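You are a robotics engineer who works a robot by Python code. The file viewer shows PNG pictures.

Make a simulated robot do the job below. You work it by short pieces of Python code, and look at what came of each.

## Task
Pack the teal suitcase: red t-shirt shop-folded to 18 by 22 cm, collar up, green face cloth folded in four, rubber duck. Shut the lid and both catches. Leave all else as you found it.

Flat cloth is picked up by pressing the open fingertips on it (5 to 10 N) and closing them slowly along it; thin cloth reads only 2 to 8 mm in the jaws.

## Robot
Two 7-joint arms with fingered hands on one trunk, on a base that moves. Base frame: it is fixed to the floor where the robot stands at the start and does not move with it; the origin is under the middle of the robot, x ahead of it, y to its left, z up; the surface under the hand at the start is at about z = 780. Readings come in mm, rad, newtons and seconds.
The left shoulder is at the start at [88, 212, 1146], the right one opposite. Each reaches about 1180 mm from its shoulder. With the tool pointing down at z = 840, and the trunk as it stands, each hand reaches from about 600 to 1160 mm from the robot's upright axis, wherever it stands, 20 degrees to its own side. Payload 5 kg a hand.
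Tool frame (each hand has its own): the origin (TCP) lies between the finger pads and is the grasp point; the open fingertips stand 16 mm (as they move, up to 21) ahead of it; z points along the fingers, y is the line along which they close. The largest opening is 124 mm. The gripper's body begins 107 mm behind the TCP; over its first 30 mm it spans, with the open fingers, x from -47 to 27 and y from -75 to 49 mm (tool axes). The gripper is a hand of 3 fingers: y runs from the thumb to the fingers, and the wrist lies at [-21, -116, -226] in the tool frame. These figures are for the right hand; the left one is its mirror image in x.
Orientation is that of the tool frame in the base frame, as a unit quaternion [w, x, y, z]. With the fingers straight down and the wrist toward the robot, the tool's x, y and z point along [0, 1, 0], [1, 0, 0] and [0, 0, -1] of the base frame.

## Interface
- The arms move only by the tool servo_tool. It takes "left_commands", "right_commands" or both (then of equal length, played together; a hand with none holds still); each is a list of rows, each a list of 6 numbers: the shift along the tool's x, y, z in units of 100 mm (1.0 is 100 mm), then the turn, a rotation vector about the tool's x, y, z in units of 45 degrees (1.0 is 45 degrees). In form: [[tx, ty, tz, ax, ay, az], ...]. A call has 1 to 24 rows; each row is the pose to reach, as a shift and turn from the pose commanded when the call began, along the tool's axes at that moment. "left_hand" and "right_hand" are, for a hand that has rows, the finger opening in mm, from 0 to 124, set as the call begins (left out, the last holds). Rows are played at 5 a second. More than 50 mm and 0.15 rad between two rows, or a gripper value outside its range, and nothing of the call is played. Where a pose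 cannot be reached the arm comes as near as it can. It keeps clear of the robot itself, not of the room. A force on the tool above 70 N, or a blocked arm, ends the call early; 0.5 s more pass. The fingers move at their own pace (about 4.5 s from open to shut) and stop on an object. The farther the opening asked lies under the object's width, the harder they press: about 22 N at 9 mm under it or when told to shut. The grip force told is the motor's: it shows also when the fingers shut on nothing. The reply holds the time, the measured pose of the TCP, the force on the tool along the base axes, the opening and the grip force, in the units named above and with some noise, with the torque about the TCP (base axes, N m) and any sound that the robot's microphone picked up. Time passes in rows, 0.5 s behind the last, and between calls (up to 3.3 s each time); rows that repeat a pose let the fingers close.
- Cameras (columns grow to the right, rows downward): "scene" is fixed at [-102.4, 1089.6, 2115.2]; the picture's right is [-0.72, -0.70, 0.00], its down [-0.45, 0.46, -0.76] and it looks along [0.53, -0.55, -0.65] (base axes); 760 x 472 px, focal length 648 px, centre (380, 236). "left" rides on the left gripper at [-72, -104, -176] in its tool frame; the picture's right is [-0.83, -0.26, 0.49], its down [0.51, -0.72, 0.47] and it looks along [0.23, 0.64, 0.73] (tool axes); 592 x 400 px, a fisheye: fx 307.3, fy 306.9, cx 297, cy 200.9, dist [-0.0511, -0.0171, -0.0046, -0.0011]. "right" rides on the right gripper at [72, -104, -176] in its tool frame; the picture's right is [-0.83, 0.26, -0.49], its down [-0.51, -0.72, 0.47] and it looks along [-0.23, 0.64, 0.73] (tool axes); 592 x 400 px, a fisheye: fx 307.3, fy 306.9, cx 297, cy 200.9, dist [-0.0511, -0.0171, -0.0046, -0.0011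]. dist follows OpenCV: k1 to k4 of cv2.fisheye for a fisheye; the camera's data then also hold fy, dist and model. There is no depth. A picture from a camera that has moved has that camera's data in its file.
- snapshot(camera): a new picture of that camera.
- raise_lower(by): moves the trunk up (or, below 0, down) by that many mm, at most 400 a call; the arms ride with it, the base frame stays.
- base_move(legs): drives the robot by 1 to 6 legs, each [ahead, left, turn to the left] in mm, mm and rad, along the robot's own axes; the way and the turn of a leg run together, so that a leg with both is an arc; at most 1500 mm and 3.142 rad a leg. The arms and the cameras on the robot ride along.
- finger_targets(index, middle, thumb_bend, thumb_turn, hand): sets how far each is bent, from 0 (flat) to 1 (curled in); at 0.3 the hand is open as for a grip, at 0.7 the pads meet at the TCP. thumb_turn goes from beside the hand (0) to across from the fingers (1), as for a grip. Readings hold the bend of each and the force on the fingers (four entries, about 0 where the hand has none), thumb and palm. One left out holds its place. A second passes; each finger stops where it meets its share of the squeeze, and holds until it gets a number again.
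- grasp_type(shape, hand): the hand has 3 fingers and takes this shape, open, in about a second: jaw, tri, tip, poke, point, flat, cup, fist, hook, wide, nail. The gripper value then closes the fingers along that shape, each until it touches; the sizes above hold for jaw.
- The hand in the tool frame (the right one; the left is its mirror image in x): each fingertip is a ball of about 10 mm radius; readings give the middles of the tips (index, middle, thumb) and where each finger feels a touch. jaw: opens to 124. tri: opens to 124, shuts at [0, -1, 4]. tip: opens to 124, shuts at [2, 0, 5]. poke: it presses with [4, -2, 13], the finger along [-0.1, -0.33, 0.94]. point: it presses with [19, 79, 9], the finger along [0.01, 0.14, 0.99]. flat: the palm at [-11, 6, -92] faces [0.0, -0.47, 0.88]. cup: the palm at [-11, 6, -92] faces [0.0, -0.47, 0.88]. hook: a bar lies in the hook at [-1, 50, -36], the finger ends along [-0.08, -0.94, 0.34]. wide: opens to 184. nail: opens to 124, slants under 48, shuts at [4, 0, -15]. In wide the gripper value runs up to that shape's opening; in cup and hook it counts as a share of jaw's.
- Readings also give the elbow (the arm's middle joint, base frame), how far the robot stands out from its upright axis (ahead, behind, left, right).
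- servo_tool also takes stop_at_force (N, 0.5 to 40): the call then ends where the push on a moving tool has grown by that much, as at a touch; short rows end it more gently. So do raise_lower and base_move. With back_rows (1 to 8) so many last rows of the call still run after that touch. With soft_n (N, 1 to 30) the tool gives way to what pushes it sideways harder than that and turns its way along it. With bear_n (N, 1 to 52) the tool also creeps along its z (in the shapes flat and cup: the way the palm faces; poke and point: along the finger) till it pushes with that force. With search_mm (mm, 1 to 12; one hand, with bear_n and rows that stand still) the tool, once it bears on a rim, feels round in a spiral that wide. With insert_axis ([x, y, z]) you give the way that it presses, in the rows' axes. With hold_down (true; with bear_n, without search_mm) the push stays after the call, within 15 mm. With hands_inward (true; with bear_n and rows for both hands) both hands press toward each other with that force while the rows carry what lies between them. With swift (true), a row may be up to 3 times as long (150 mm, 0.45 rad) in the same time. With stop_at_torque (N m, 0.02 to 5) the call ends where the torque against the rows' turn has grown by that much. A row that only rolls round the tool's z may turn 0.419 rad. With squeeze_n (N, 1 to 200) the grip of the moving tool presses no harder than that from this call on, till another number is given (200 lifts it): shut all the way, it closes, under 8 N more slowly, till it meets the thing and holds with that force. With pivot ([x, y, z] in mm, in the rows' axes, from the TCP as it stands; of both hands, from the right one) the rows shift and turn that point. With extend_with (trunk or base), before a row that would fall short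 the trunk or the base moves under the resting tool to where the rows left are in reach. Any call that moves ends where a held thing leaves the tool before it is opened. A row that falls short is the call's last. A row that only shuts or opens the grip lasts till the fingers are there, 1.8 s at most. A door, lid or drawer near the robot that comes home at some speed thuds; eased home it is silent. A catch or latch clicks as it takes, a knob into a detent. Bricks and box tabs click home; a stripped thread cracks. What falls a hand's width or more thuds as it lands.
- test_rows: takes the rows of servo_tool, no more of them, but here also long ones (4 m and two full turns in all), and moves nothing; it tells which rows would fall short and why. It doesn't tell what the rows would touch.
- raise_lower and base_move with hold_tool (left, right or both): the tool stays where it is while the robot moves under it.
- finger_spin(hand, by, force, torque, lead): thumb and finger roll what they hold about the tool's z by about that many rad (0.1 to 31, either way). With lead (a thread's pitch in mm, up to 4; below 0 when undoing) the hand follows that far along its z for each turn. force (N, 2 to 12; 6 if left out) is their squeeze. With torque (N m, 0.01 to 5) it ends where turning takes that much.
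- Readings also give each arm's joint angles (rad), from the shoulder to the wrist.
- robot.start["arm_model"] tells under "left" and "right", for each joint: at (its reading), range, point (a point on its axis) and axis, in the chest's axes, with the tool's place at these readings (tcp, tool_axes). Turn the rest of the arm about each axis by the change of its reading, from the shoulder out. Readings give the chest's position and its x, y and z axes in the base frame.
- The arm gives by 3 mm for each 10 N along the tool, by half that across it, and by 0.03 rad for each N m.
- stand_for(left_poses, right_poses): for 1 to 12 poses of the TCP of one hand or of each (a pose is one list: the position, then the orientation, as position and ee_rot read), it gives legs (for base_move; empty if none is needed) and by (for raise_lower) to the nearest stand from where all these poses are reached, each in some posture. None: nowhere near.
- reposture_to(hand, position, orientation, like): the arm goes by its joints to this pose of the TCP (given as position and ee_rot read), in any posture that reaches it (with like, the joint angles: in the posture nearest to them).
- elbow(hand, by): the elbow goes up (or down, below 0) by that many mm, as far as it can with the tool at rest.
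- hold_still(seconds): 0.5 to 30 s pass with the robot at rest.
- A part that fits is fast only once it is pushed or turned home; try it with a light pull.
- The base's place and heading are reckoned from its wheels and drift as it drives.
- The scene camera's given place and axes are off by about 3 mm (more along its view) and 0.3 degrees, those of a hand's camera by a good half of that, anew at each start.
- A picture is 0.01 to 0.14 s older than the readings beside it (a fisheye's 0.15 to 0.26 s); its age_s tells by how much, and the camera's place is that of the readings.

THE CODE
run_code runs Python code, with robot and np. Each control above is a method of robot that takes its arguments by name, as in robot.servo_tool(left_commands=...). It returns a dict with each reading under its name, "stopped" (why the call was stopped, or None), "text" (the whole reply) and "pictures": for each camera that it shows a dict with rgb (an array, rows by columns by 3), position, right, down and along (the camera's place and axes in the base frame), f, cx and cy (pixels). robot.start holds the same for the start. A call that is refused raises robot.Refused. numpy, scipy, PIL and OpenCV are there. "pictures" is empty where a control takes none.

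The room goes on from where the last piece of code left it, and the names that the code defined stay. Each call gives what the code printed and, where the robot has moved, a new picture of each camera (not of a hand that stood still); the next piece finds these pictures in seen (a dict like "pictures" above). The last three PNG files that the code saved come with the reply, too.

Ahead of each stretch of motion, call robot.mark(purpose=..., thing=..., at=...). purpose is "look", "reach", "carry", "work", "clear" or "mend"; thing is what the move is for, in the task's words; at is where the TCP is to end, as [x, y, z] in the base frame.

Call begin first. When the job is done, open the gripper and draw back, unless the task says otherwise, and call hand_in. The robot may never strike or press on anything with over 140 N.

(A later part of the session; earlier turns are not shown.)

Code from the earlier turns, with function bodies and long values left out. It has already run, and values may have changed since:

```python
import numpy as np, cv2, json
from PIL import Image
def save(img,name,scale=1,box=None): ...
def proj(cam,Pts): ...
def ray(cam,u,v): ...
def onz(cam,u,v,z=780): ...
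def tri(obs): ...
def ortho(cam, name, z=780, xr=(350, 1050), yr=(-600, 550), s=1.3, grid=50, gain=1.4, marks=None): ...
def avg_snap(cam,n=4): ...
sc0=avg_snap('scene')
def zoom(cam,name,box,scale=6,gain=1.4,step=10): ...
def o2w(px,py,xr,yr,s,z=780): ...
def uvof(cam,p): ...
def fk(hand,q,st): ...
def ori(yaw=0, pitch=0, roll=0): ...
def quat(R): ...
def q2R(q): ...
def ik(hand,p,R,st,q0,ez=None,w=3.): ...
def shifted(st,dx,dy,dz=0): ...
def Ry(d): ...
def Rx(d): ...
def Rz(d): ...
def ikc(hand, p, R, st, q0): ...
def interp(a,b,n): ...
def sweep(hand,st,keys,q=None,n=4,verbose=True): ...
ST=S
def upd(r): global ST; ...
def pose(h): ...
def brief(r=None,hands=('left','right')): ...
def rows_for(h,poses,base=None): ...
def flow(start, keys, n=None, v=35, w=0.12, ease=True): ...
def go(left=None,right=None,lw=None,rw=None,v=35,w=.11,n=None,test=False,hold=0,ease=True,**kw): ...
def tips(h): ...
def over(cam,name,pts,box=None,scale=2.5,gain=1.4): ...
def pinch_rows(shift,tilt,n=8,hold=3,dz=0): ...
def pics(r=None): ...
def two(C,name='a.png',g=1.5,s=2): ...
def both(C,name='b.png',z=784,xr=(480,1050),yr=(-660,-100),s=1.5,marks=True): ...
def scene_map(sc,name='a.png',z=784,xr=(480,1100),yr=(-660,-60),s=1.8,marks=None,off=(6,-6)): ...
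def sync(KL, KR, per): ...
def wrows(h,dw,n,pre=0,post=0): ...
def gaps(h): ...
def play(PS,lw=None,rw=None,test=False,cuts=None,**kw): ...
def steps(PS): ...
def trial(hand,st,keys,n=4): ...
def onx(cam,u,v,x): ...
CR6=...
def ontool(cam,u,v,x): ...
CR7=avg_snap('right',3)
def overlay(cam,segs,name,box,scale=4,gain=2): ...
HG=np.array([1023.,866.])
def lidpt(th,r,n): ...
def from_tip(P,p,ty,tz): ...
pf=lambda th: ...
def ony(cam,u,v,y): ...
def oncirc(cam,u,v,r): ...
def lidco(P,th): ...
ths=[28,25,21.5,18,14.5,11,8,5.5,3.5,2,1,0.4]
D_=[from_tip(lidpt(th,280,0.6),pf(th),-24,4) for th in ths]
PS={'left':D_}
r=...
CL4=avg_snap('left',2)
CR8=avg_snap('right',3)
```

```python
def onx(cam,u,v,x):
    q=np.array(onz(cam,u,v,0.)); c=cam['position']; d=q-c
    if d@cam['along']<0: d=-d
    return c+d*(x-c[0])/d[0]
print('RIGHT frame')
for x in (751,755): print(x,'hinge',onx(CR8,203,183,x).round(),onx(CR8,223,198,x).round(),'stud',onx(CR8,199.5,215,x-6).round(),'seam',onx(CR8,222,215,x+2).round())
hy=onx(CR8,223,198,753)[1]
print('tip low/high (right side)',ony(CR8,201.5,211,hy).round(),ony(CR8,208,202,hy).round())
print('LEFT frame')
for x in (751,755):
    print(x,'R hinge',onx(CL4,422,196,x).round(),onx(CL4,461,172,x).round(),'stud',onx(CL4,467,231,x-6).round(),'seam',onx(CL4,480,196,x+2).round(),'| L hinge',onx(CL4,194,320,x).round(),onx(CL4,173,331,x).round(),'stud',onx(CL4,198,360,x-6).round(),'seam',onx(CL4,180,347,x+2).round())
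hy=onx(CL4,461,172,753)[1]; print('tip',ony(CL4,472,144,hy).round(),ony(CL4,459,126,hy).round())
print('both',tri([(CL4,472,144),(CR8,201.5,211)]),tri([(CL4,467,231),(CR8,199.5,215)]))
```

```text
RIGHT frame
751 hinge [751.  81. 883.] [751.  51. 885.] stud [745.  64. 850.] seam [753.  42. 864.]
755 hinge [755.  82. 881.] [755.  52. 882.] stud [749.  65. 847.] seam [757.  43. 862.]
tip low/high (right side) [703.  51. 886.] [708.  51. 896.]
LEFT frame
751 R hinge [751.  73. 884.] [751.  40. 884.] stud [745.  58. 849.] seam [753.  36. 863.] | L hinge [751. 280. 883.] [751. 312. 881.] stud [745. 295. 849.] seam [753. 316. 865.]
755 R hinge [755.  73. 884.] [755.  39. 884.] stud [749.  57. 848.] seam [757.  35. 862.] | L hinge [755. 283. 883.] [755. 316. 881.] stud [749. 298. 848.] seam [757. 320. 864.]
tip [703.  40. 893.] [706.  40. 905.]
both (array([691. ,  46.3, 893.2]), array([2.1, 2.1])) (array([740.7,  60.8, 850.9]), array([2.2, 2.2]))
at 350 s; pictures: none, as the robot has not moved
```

```python
robot.mark(purpose='reach',thing='right catch',at=[720,66,915])
r=upd(robot.grasp_type(shape='poke',hand='right')); print(ST['right_fingertips'])
tipR=np.array(ST['right_fingertips'][0]); RR=ori(30,55)
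def Mp(al,s,y,hx=750.,hz=884.,off=11.5):
    a=np.radians(al); return np.array([hx-s*np.cos(a)+off*np.sin(a),y,hz+s*np.sin(a)+off*np.cos(a)])
def tcp(M,R,t): return (M-R@t,R)
pl,Rl=pose('left')
KL=[(pl-6.5*Rl[:,1]+[0,0,-3],Rl),(pl-6.5*Rl[:,1]+[0,0,-4],Rl)]
KR=[(np.array([672,0,945.]),ori(22,40)),tcp(Mp(10,28,66)+[0,0,22],RR,tipR)]
PS=sync(KL,KR,[3,6]); steps(PS); t=play(PS,test=True)
print(trial('right',ST,KR+[tcp(Mp(-90,21,66),RR,tipR)]))
if t.startswith('every'):
    r=play(PS,lw=41); print(ST['left_finger forces'],tips('right').round())
    CR9=avg_snap('right',2); zoom(CR9,'a.png',(180,180,380,360),5,1.8,20)
    CL6=avg_snap('left',2); zoom(CL6,'b.png',(380,20,560,260),4,1.8,20)
```

```text
[[3.8, 3.3, 4.8], [-13.2, -3.4, -50.7], [18.4, -0.9, -43.8]]
left 9 max step 4 mm 0.000 rad
right 9 max step 19 mm 0.095 rad
9 every row is in reach
left fingertips at the last pose, as now bent (base frame): [[765.0, 164.0, 893.0], [766.0, 189.0, 893.0], [740.0, 173.0, 852.0]]
right fingertips at the last pose, as now bent (base frame): [[726.0, 67.0, 923.0], [690.0, 27.0, 947.0], [683.0, 57.0, 945.0]]
1/0.09j4 0/0.33j4 0/0.46j4
t 354.2 stopped None base [101.8, -24.2, -0.002]
  left [748.8, 172.2, 880.7] z [ 0.87  0.   -0.49] y [0.49 0.   0.87] F [0.2, 0.7, 12.5] w 40.5 g 0.1 elb [219.9, 535.0, 941.0] q [ 0.52  0.87 -0.81  2.15 -1.14 -0.96  1.73]
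  right [721.7, 59.5, 921.8] z [ 0.71  0.41 -0.57] y [0.5  0.29 0.82] F [0.0, 0.2, -0.2] w 0.0 g 0.0 elb [532.0, -502.0, 1101.2] q [ 1.61  0.66 -1.95  2.18 -0.79 -1.18  1.9 ]
   > left_touch: [[-8.5, 24.0, 9.1], [17.1, 26.0, 12.4], -]
[4.8, 7.6, 0.0, 0.0, 0.1, 0.1] [[724.  65. 920.]
 [685.  25. 950.]
 [680.  46. 947.]]
at 354 s; pictures: scene, right, left, a.png, b.png
```

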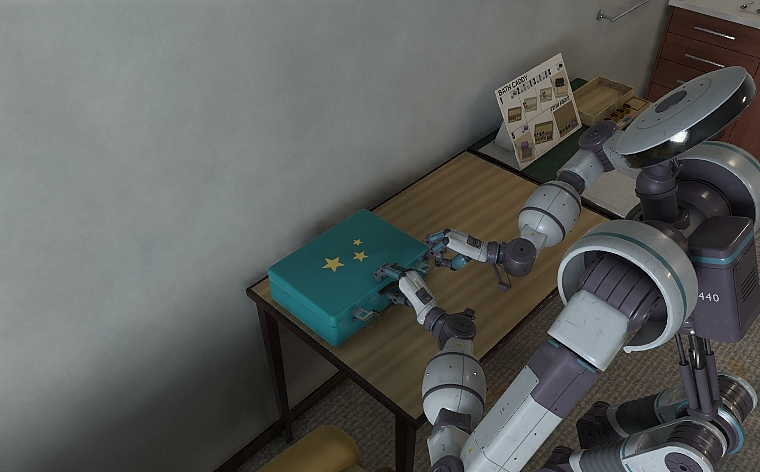

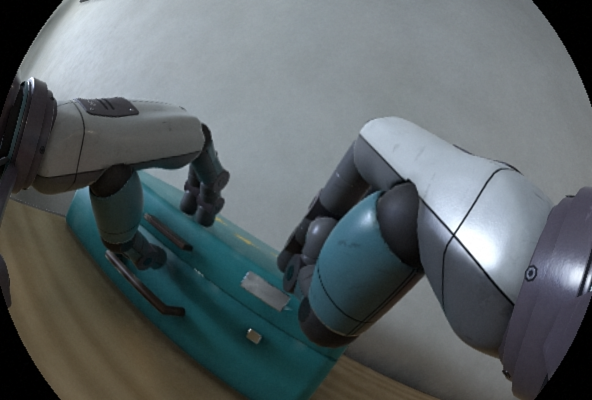

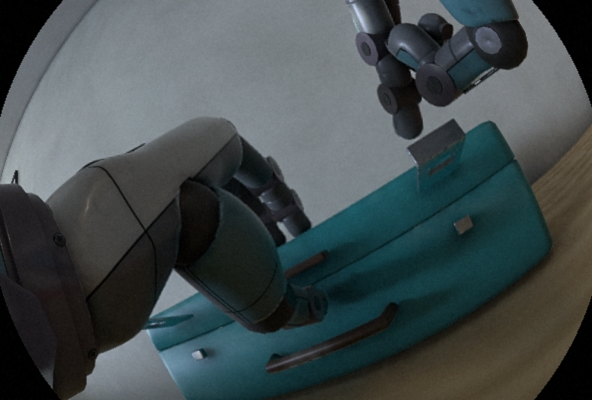

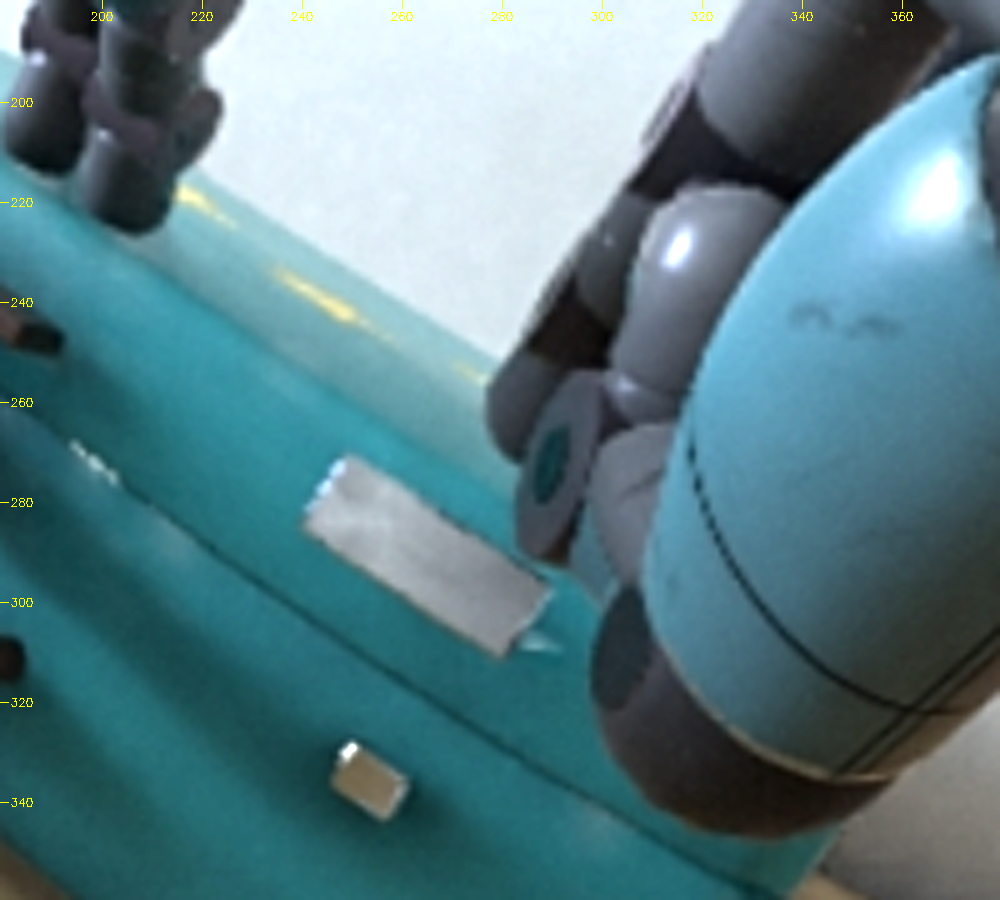

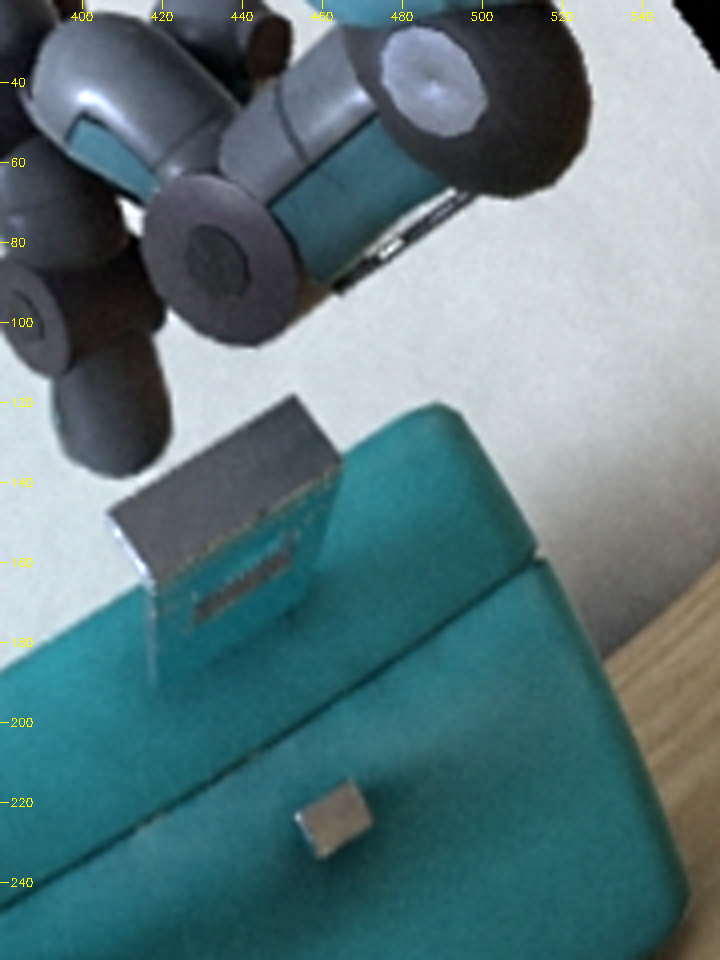

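```python
S,e=tri([(CR8,199.5,215),(CR9,254,336.5)]); print('stud',S,e,'tip',tri([(CR8,201.5,211),(CR9,279.5,311)]))
hx=float(np.clip(S[0]+5,746,756)); hz=float(np.clip(S[2]+35,880,888)); yc=float(np.clip(S[1],60,70)); print(hx,hz,yc)
tipR=np.array(ST['right_fingertips'][0])
robot.mark(purpose='work',thing='right catch',at=[735,62,864])
PS={'right':[tcp(Mp(a,s,yc,hx,hz),RR,tipR) for a,s in((30,27),(12,27),(-5,27),(-22,26),(-38,25),(-52,24),(-63,23))]}
r=play(PS); print(ST['right_finger forces'],tips('right')[0].round())
if not r['stopped']:
    PS={'right':[tcp(Mp(a,s,yc,hx,hz),RR,tipR) for a,s in((-74,22),(-83,21.5),(-90,21))]}
    M=Mp(-90,21,yc,hx,hz); PS['right']+=[tcp(M+[d,0,0],RR,tipR) for d in(3,6,9)]
    r=play(PS,stop_at_force=12); print(ST['right_finger forces'],tips('right')[0].round()); print(r['text'][-400:])
CL6=avg_snap('left',2); zoom(CL6,'b.png',(380,80,560,300),4,1.8,20)
```

```text
stud [748.4  64.5 847.1] [0.1 0.1] tip (array([696.2,  49.3, 891.1]), array([0., 0.]))
753.4 882.1 64.5
t 355.8 stopped None base [101.7, -24.2, -0.002]
  right [731.3, 59.8, 868.3] z [ 0.71  0.41 -0.57] y [0.5  0.29 0.82] F [-0.2, 0.4, 0.0] w 0.0 g 0.0 elb [525.9, -491.9, 1075.9] q [ 1.54  0.63 -1.96  2.07 -0.88 -1.16  1.97]
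   > left_touch: [[-8.9, 23.4, 9.1], [17.8, 25.9, 11.8], -]
   > heard: click
[0.0, 0.0, 0.1, 0.0, 0.0, 0.0] [733.  65. 867.]
t 357.5 stopped stopped in row 6 (right hand): the force on the tool changed by as much as was asked; the commanded pose now lies on the row's line, as far along as the tool got base [101.9, -24.2, -0.002]
  right [737.8, 58.8, 861.5] z [ 0.7   0.41 -0.58] y [0.5  0.29 0.82] F [-5.4, -0.2, -0.3] w 0.0 g 0.1 elb [525.9, -491.9, 1075.9] q [ 1.54  0.63 -1.96  2.05 -0.89 -1.14  2.  ]
   > left_touch: [[-8.9, 21.2, 7.8], [16.4, 21.9, 10.2], -]
   > right_touch: [[-1.8, 2.1, 8.0], -, -]
[5.7, 0.0, 0.0, 0.0, 0.0, 0.1] [736.  63. 858.]
wn, up): [-460.0, 104.0]
robot x, y, heading: [101.9, -24.2, -0.002]
stands out: [680.0, 260.0, 650.0, 560.0]
chest position: [147.4, -25.6, 1276.0]
chest axes: [[0.9092, 0.0035, -0.4164], [-0.0037, 1.0, 0.0002], [0.4164, 0.0014, 0.9092]]
stopped in row 6 (right hand): the force on the tool changed by as much as was asked; the commanded pose now lies on the row's line, as far along as the tool got
at 358 s; pictures: scene, right, b.png
```

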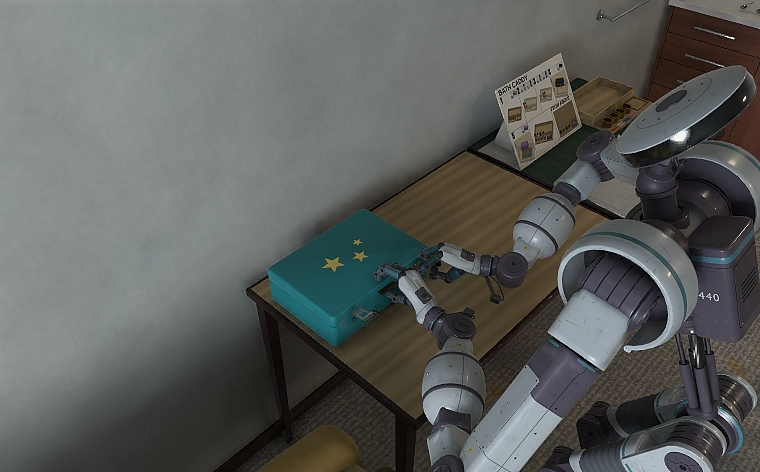

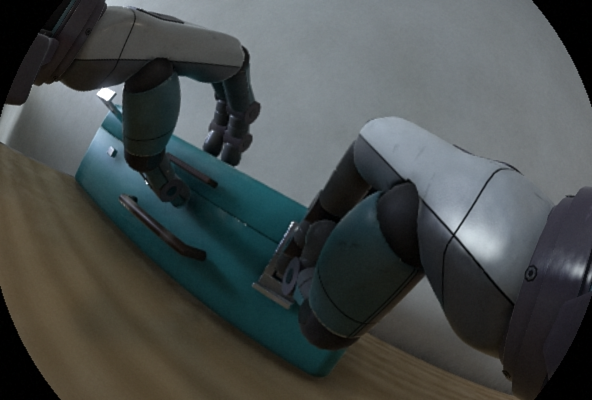

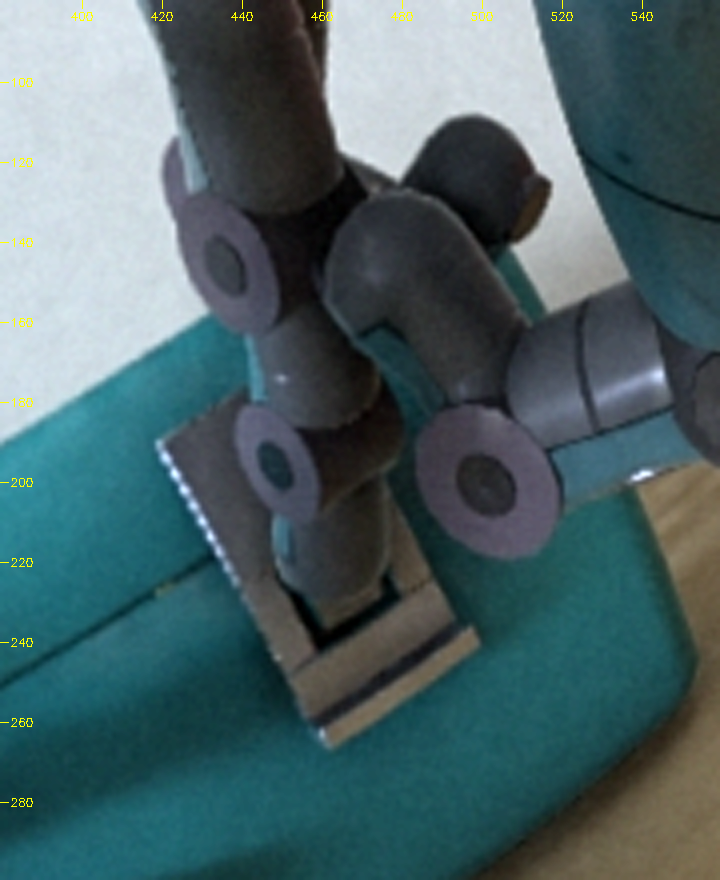

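```python
robot.mark(purpose='reach',thing='left catch',at=[722,300,923])
pl,Rl=pose('left')
KL=[((738,172,888),Rl),((705,182,905),ori(-3,56)),((680,300,975),ori(-15,42)),((675,410,990),ori(-25,35)),((670,440,990),ori(-28,33))]
KR=[((722,58,868),RR),((705,62,895),RR),((692,120,940),ori(30,52)),((703,230,945),ori(30,52)),tcp(Mp(10,28,305,752,883)+[0,0,22],RR,tipR)]
PS=sync(KL,KR,[2,2,5,4,4]); steps(PS); t=play(PS,test=True)
if t.startswith('every'):
    r=play(PS); print(tips('right')[0].round())
    CR10=avg_snap('right',2); zoom(CR10,'a.png',(180,200,380,380),5,1.8,20)
```

```text
left 17 max step 33 mm 0.064 rad
right 17 max step 32 mm 0.013 rad
17 every row is in reach
left fingertips at the last pose, as now bent (base frame): [[690.0, 420.0, 998.0], [701.0, 443.0, 999.0], [649.0, 452.0, 967.0]]
right fingertips at the last pose, as now bent (base frame): [[724.0, 305.0, 920.0], [690.0, 264.0, 951.0], [683.0, 286.0, 948.0]]
t 365.6 stopped None base [101.8, -24.1, -0.002]
  left [671.0, 440.3, 987.0] z [ 0.48 -0.26 -0.84] y [ 0.74 -0.39  0.54] F [-0.4, -0.4, -0.1] w 39.1 g 0.0 elb [48.9, 628.7, 1123.9] q [-0.39  1.13  0.7   2.11  1.84 -0.44 -0.65]
  right [726.6, 299.8, 923.1] z [ 0.71  0.41 -0.57] y [0.49 0.28 0.82] F [0.1, -0.1, 0.0] w 0.0 g 0.1 elb [592.0, -272.1, 1047.2] q [ 1.54  0.15 -1.83  1.85 -0.63 -1.3   1.76]
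[727. 306. 921.]
at 366 s; pictures: scene, right, left, a.png
```

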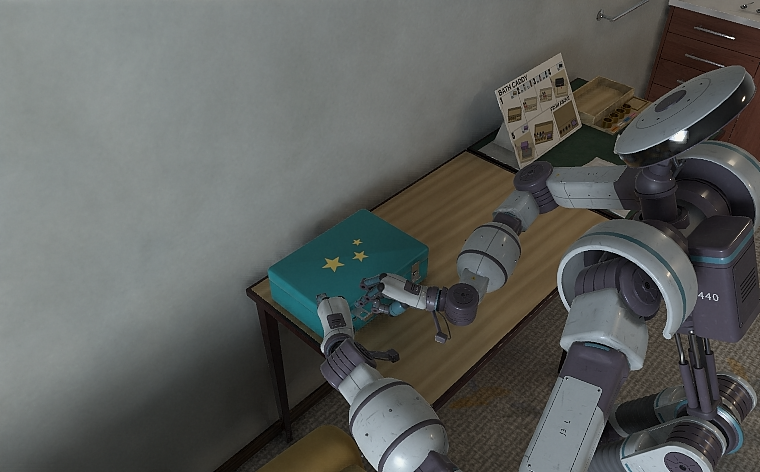

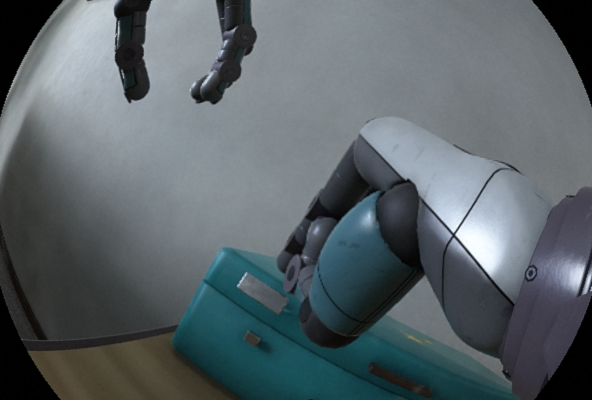

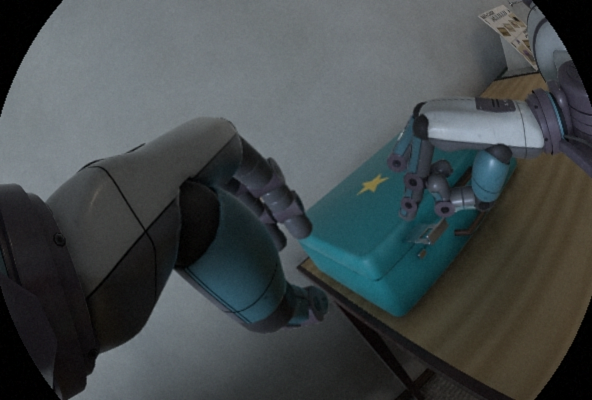

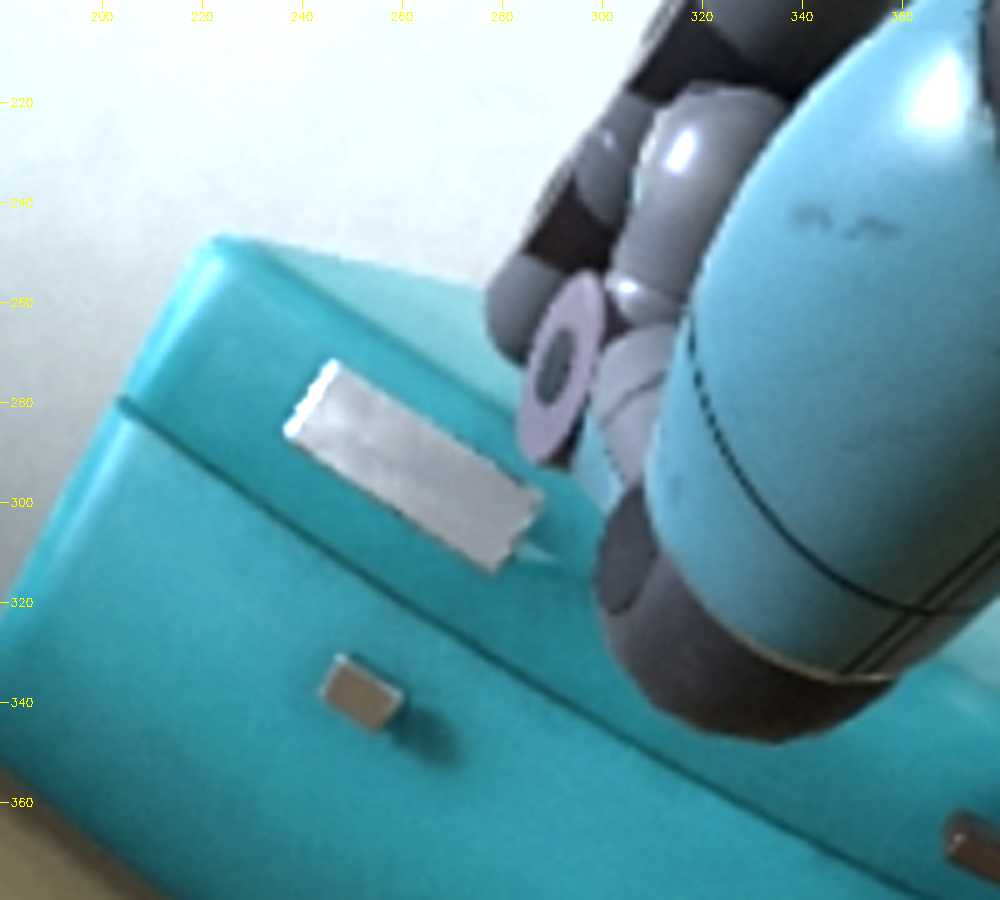

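```python
robot.mark(purpose='work',thing='left catch',at=[738,301,863])
hx,hz,yc=754.5,883.,306.
PS={'right':[tcp(Mp(a,s,yc,hx,hz),RR,tipR) for a,s in((30,27),(12,27),(-5,27),(-22,26),(-38,25),(-52,24),(-63,23))]}
r=play(PS); print(ST['right_finger forces'],tips('right')[0].round())
if not r['stopped']:
    PS={'right':[tcp(Mp(a,s,yc,hx,hz),RR,tipR) for a,s in((-76,21),(-90,19))]}
    M=Mp(-90,19,yc,hx,hz); PS['right']+=[tcp(M+[3,0,0],RR,tipR)]
    r=play(PS,stop_at_force=3); print(ST['right_finger forces'],tips('right')[0].round())
CL6=avg_snap('left',2); zoom(CL6,'b.png',(370,180,480,300),7,2.0,20)
```

```text
t 367.5 stopped None base [101.8, -24.2, -0.002]
  right [730.9, 300.2, 869.5] z [ 0.71  0.41 -0.57] y [0.5  0.29 0.82] F [-0.1, 0.0, 0.0] w 0.0 g 0.0 elb [580.0, -266.0, 1023.9] q [ 1.49  0.14 -1.87  1.76 -0.7  -1.27  1.82]
   > heard: click
[0.0, 0.0, 0.0, 0.0, 0.0, 0.0] [732. 306. 868.]
t 368.5 stopped stopped in row 3 (right hand): the force on the tool changed by as much as was asked; the commanded pose now lies on the row's line, as far along as the tool got base [101.8, -24.2, -0.002]
  right [733.7, 300.9, 866.5] z [ 0.71  0.41 -0.57] y [0.5  0.29 0.82] F [-1.7, -0.1, -0.9] w 0.0 g 0.0 elb [578.0, -267.1, 1020.9] q [ 1.48  0.14 -1.87  1.74 -0.7  -1.25  1.82]
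   > right_touch: [[-2.8, 3.6, 12.2], -, -]
[1.6, 0.0, 0.0, 0.0, 0.1, 0.1] [735. 308. 865.]
at 369 s; pictures: scene, right, b.png
```

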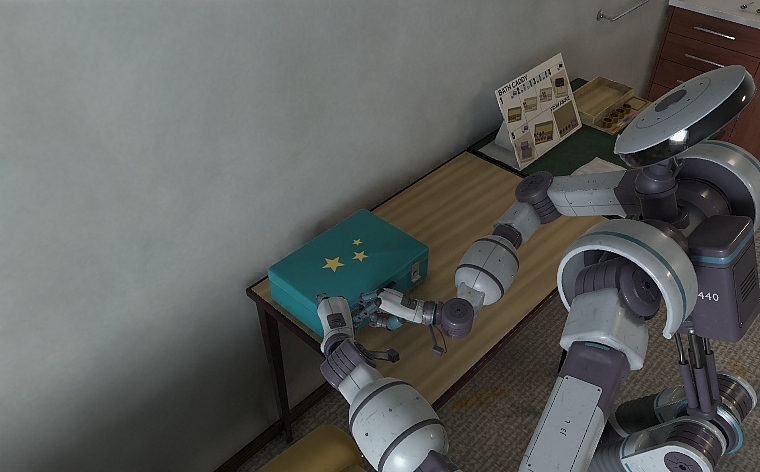

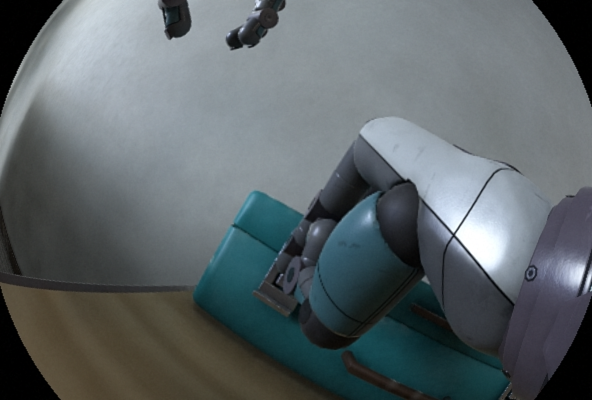

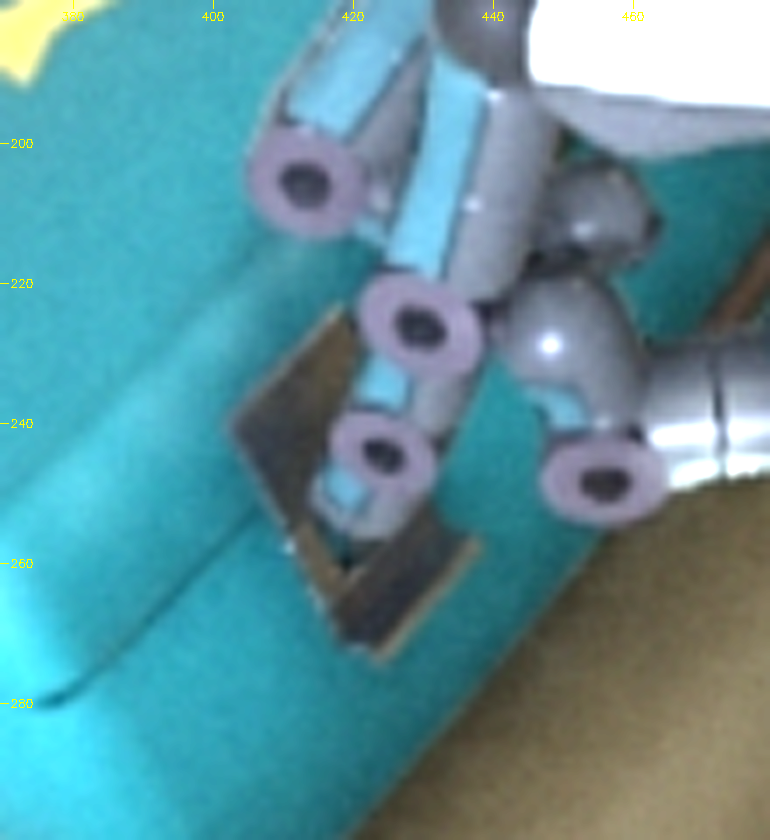

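```python
robot.mark(purpose='clear',thing='suitcase',at=[650,90,965])
KR=[((715,292,880),RR),((680,215,935),ori(26,48)),((650,90,965),ori(20,42))]
PS=sync(None,KR,[2,4,5]); steps(PS); t=play(PS,test=True)
if t.startswith('every'):
    r=play(PS)
    r=upd(robot.grasp_type(shape='jaw',hand='right')); brief(r)
    CR11=avg_snap('right',3); CL7=avg_snap('left',3); sc=avg_snap('scene',4)
    zoom(CR11,'a.png',(60,120,340,360),4,1.9,20)
    zoom(CL7,'b.png',(370,120,560,330),5,2.0,20)
    Image.fromarray(np.vstack([np.clip(s['rgb'][40:420,220:760]*1.4,0,255).astype(np.uint8) for s in (sc0,sc)])).resize((945,1330)).save('c.png')
```

```text
right 11 max step 29 mm 0.035 rad
11 every row is in reach
right fingertips at the last pose, as now bent (base frame): [[651.0, 96.0, 961.0], [615.0, 64.0, 1002.0], [612.0, 85.0, 998.0]]
t 371.4 stopped None base [101.8, -24.1, -0.002]
  right [649.5, 89.7, 964.0] z [ 0.63  0.23 -0.74] y [0.7  0.25 0.67] F [-0.1, 0.0, 0.1] w 0.0 g 0.0 elb [557.9, -435.1, 1073.9] q [ 1.56  0.5  -1.79  2.38 -0.39 -1.58  1.58]
t 372.3 stopped None base [101.8, -24.2, -0.002]
  left [671.0, 440.2, 987.0] z [ 0.48 -0.26 -0.84] y [ 0.74 -0.39  0.54] F [-0.2, 0.3, 0.2] w 39.1 g 0.0 elb [50.0, 629.0, 1124.0] q [-0.39  1.13  0.7   2.11  1.85 -0.44 -0.65]
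  right [649.5, 89.7, 963.9] z [ 0.63  0.23 -0.74] y [0.7  0.25 0.67] F [-0.1, 0.1, 0.1] w 111.2 g 0.2 elb [559.2, -435.0, 1073.1] q [ 1.55  0.5  -1.79  2.38 -0.39 -1.58  1.58]
at 373 s; pictures: scene, right, a.png, b.png, c.png
```

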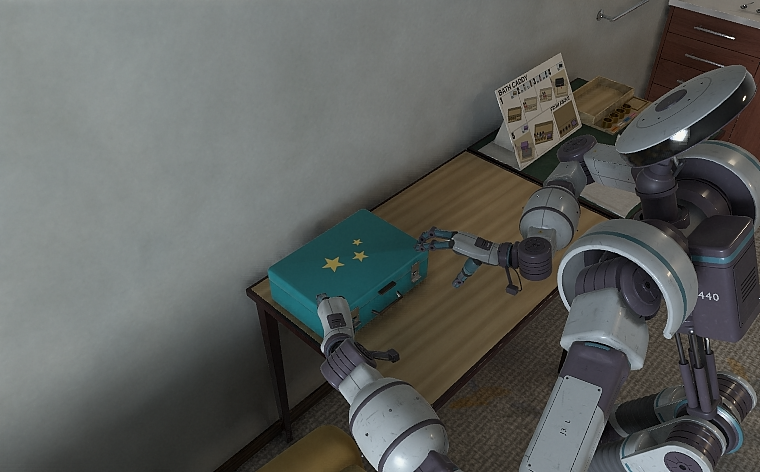

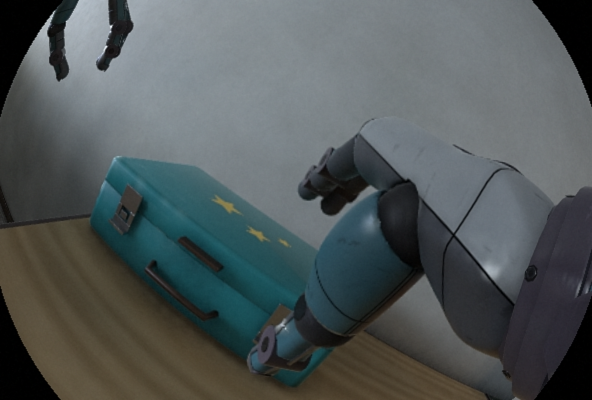

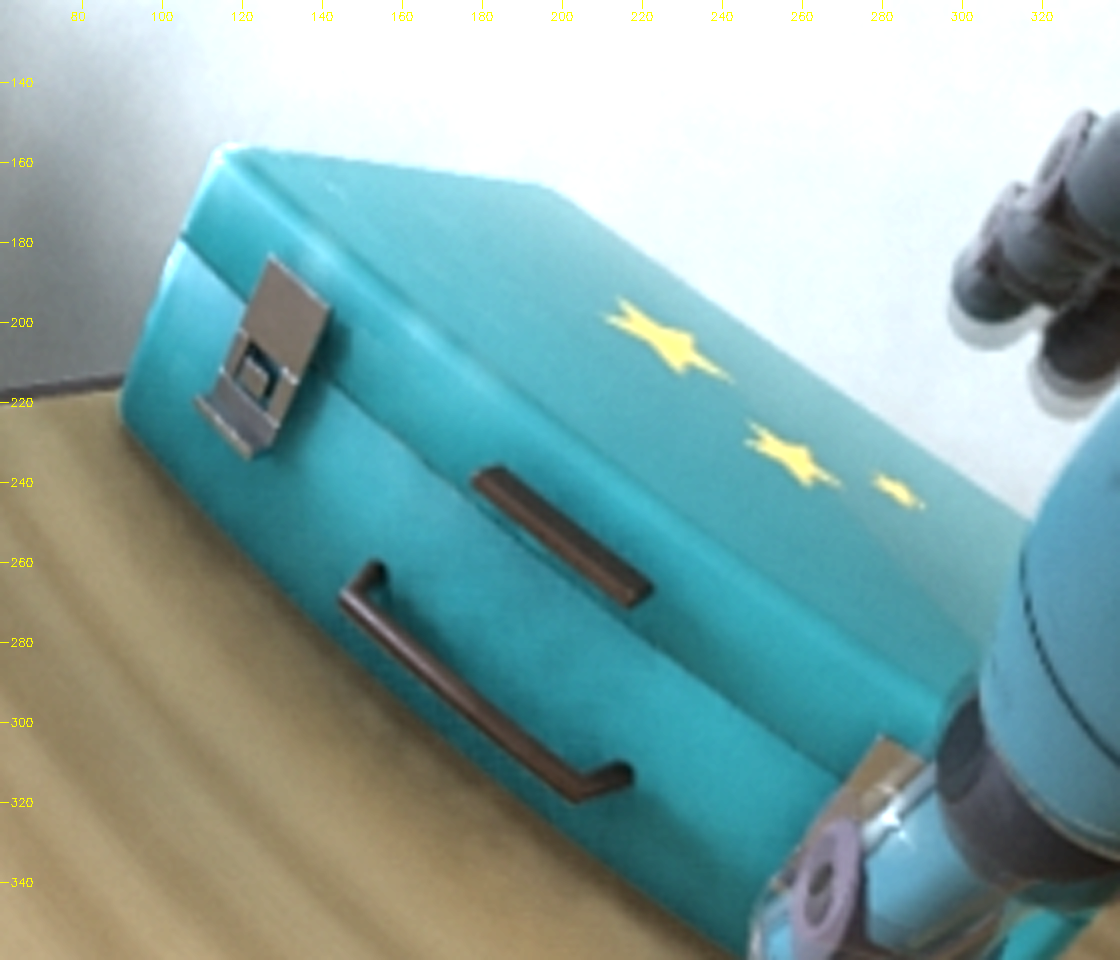

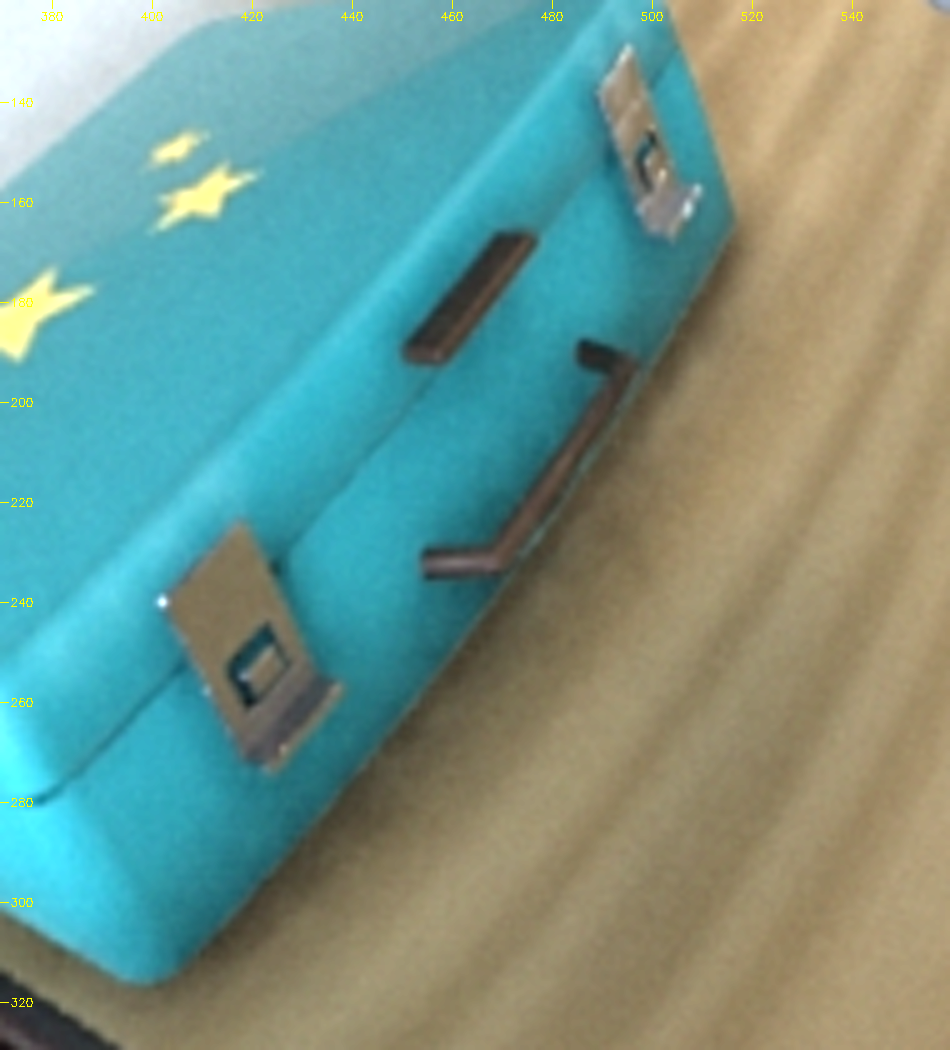

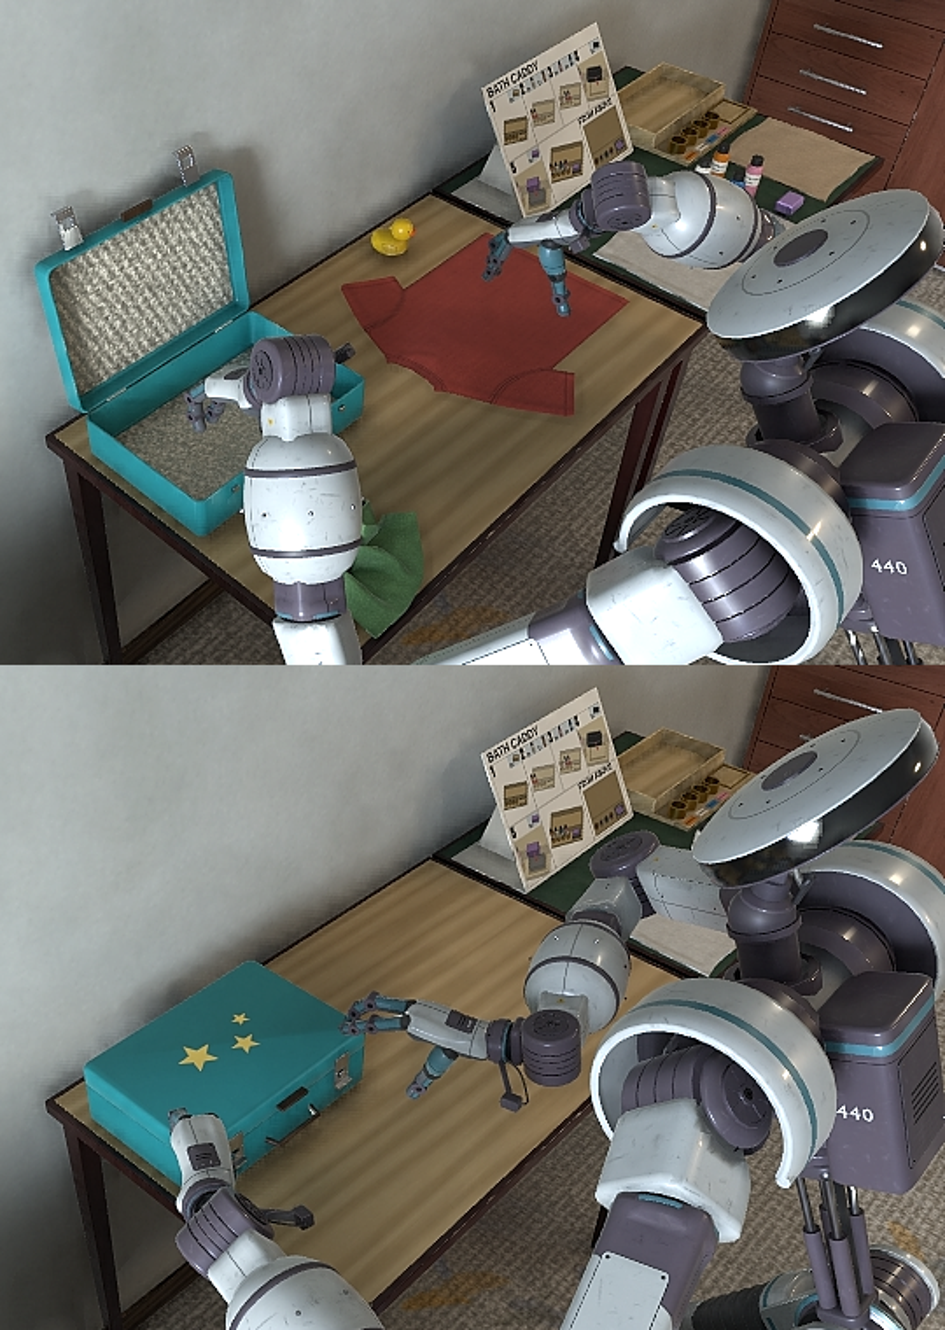

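Request:
hand_in()

```text
Handed in.
```

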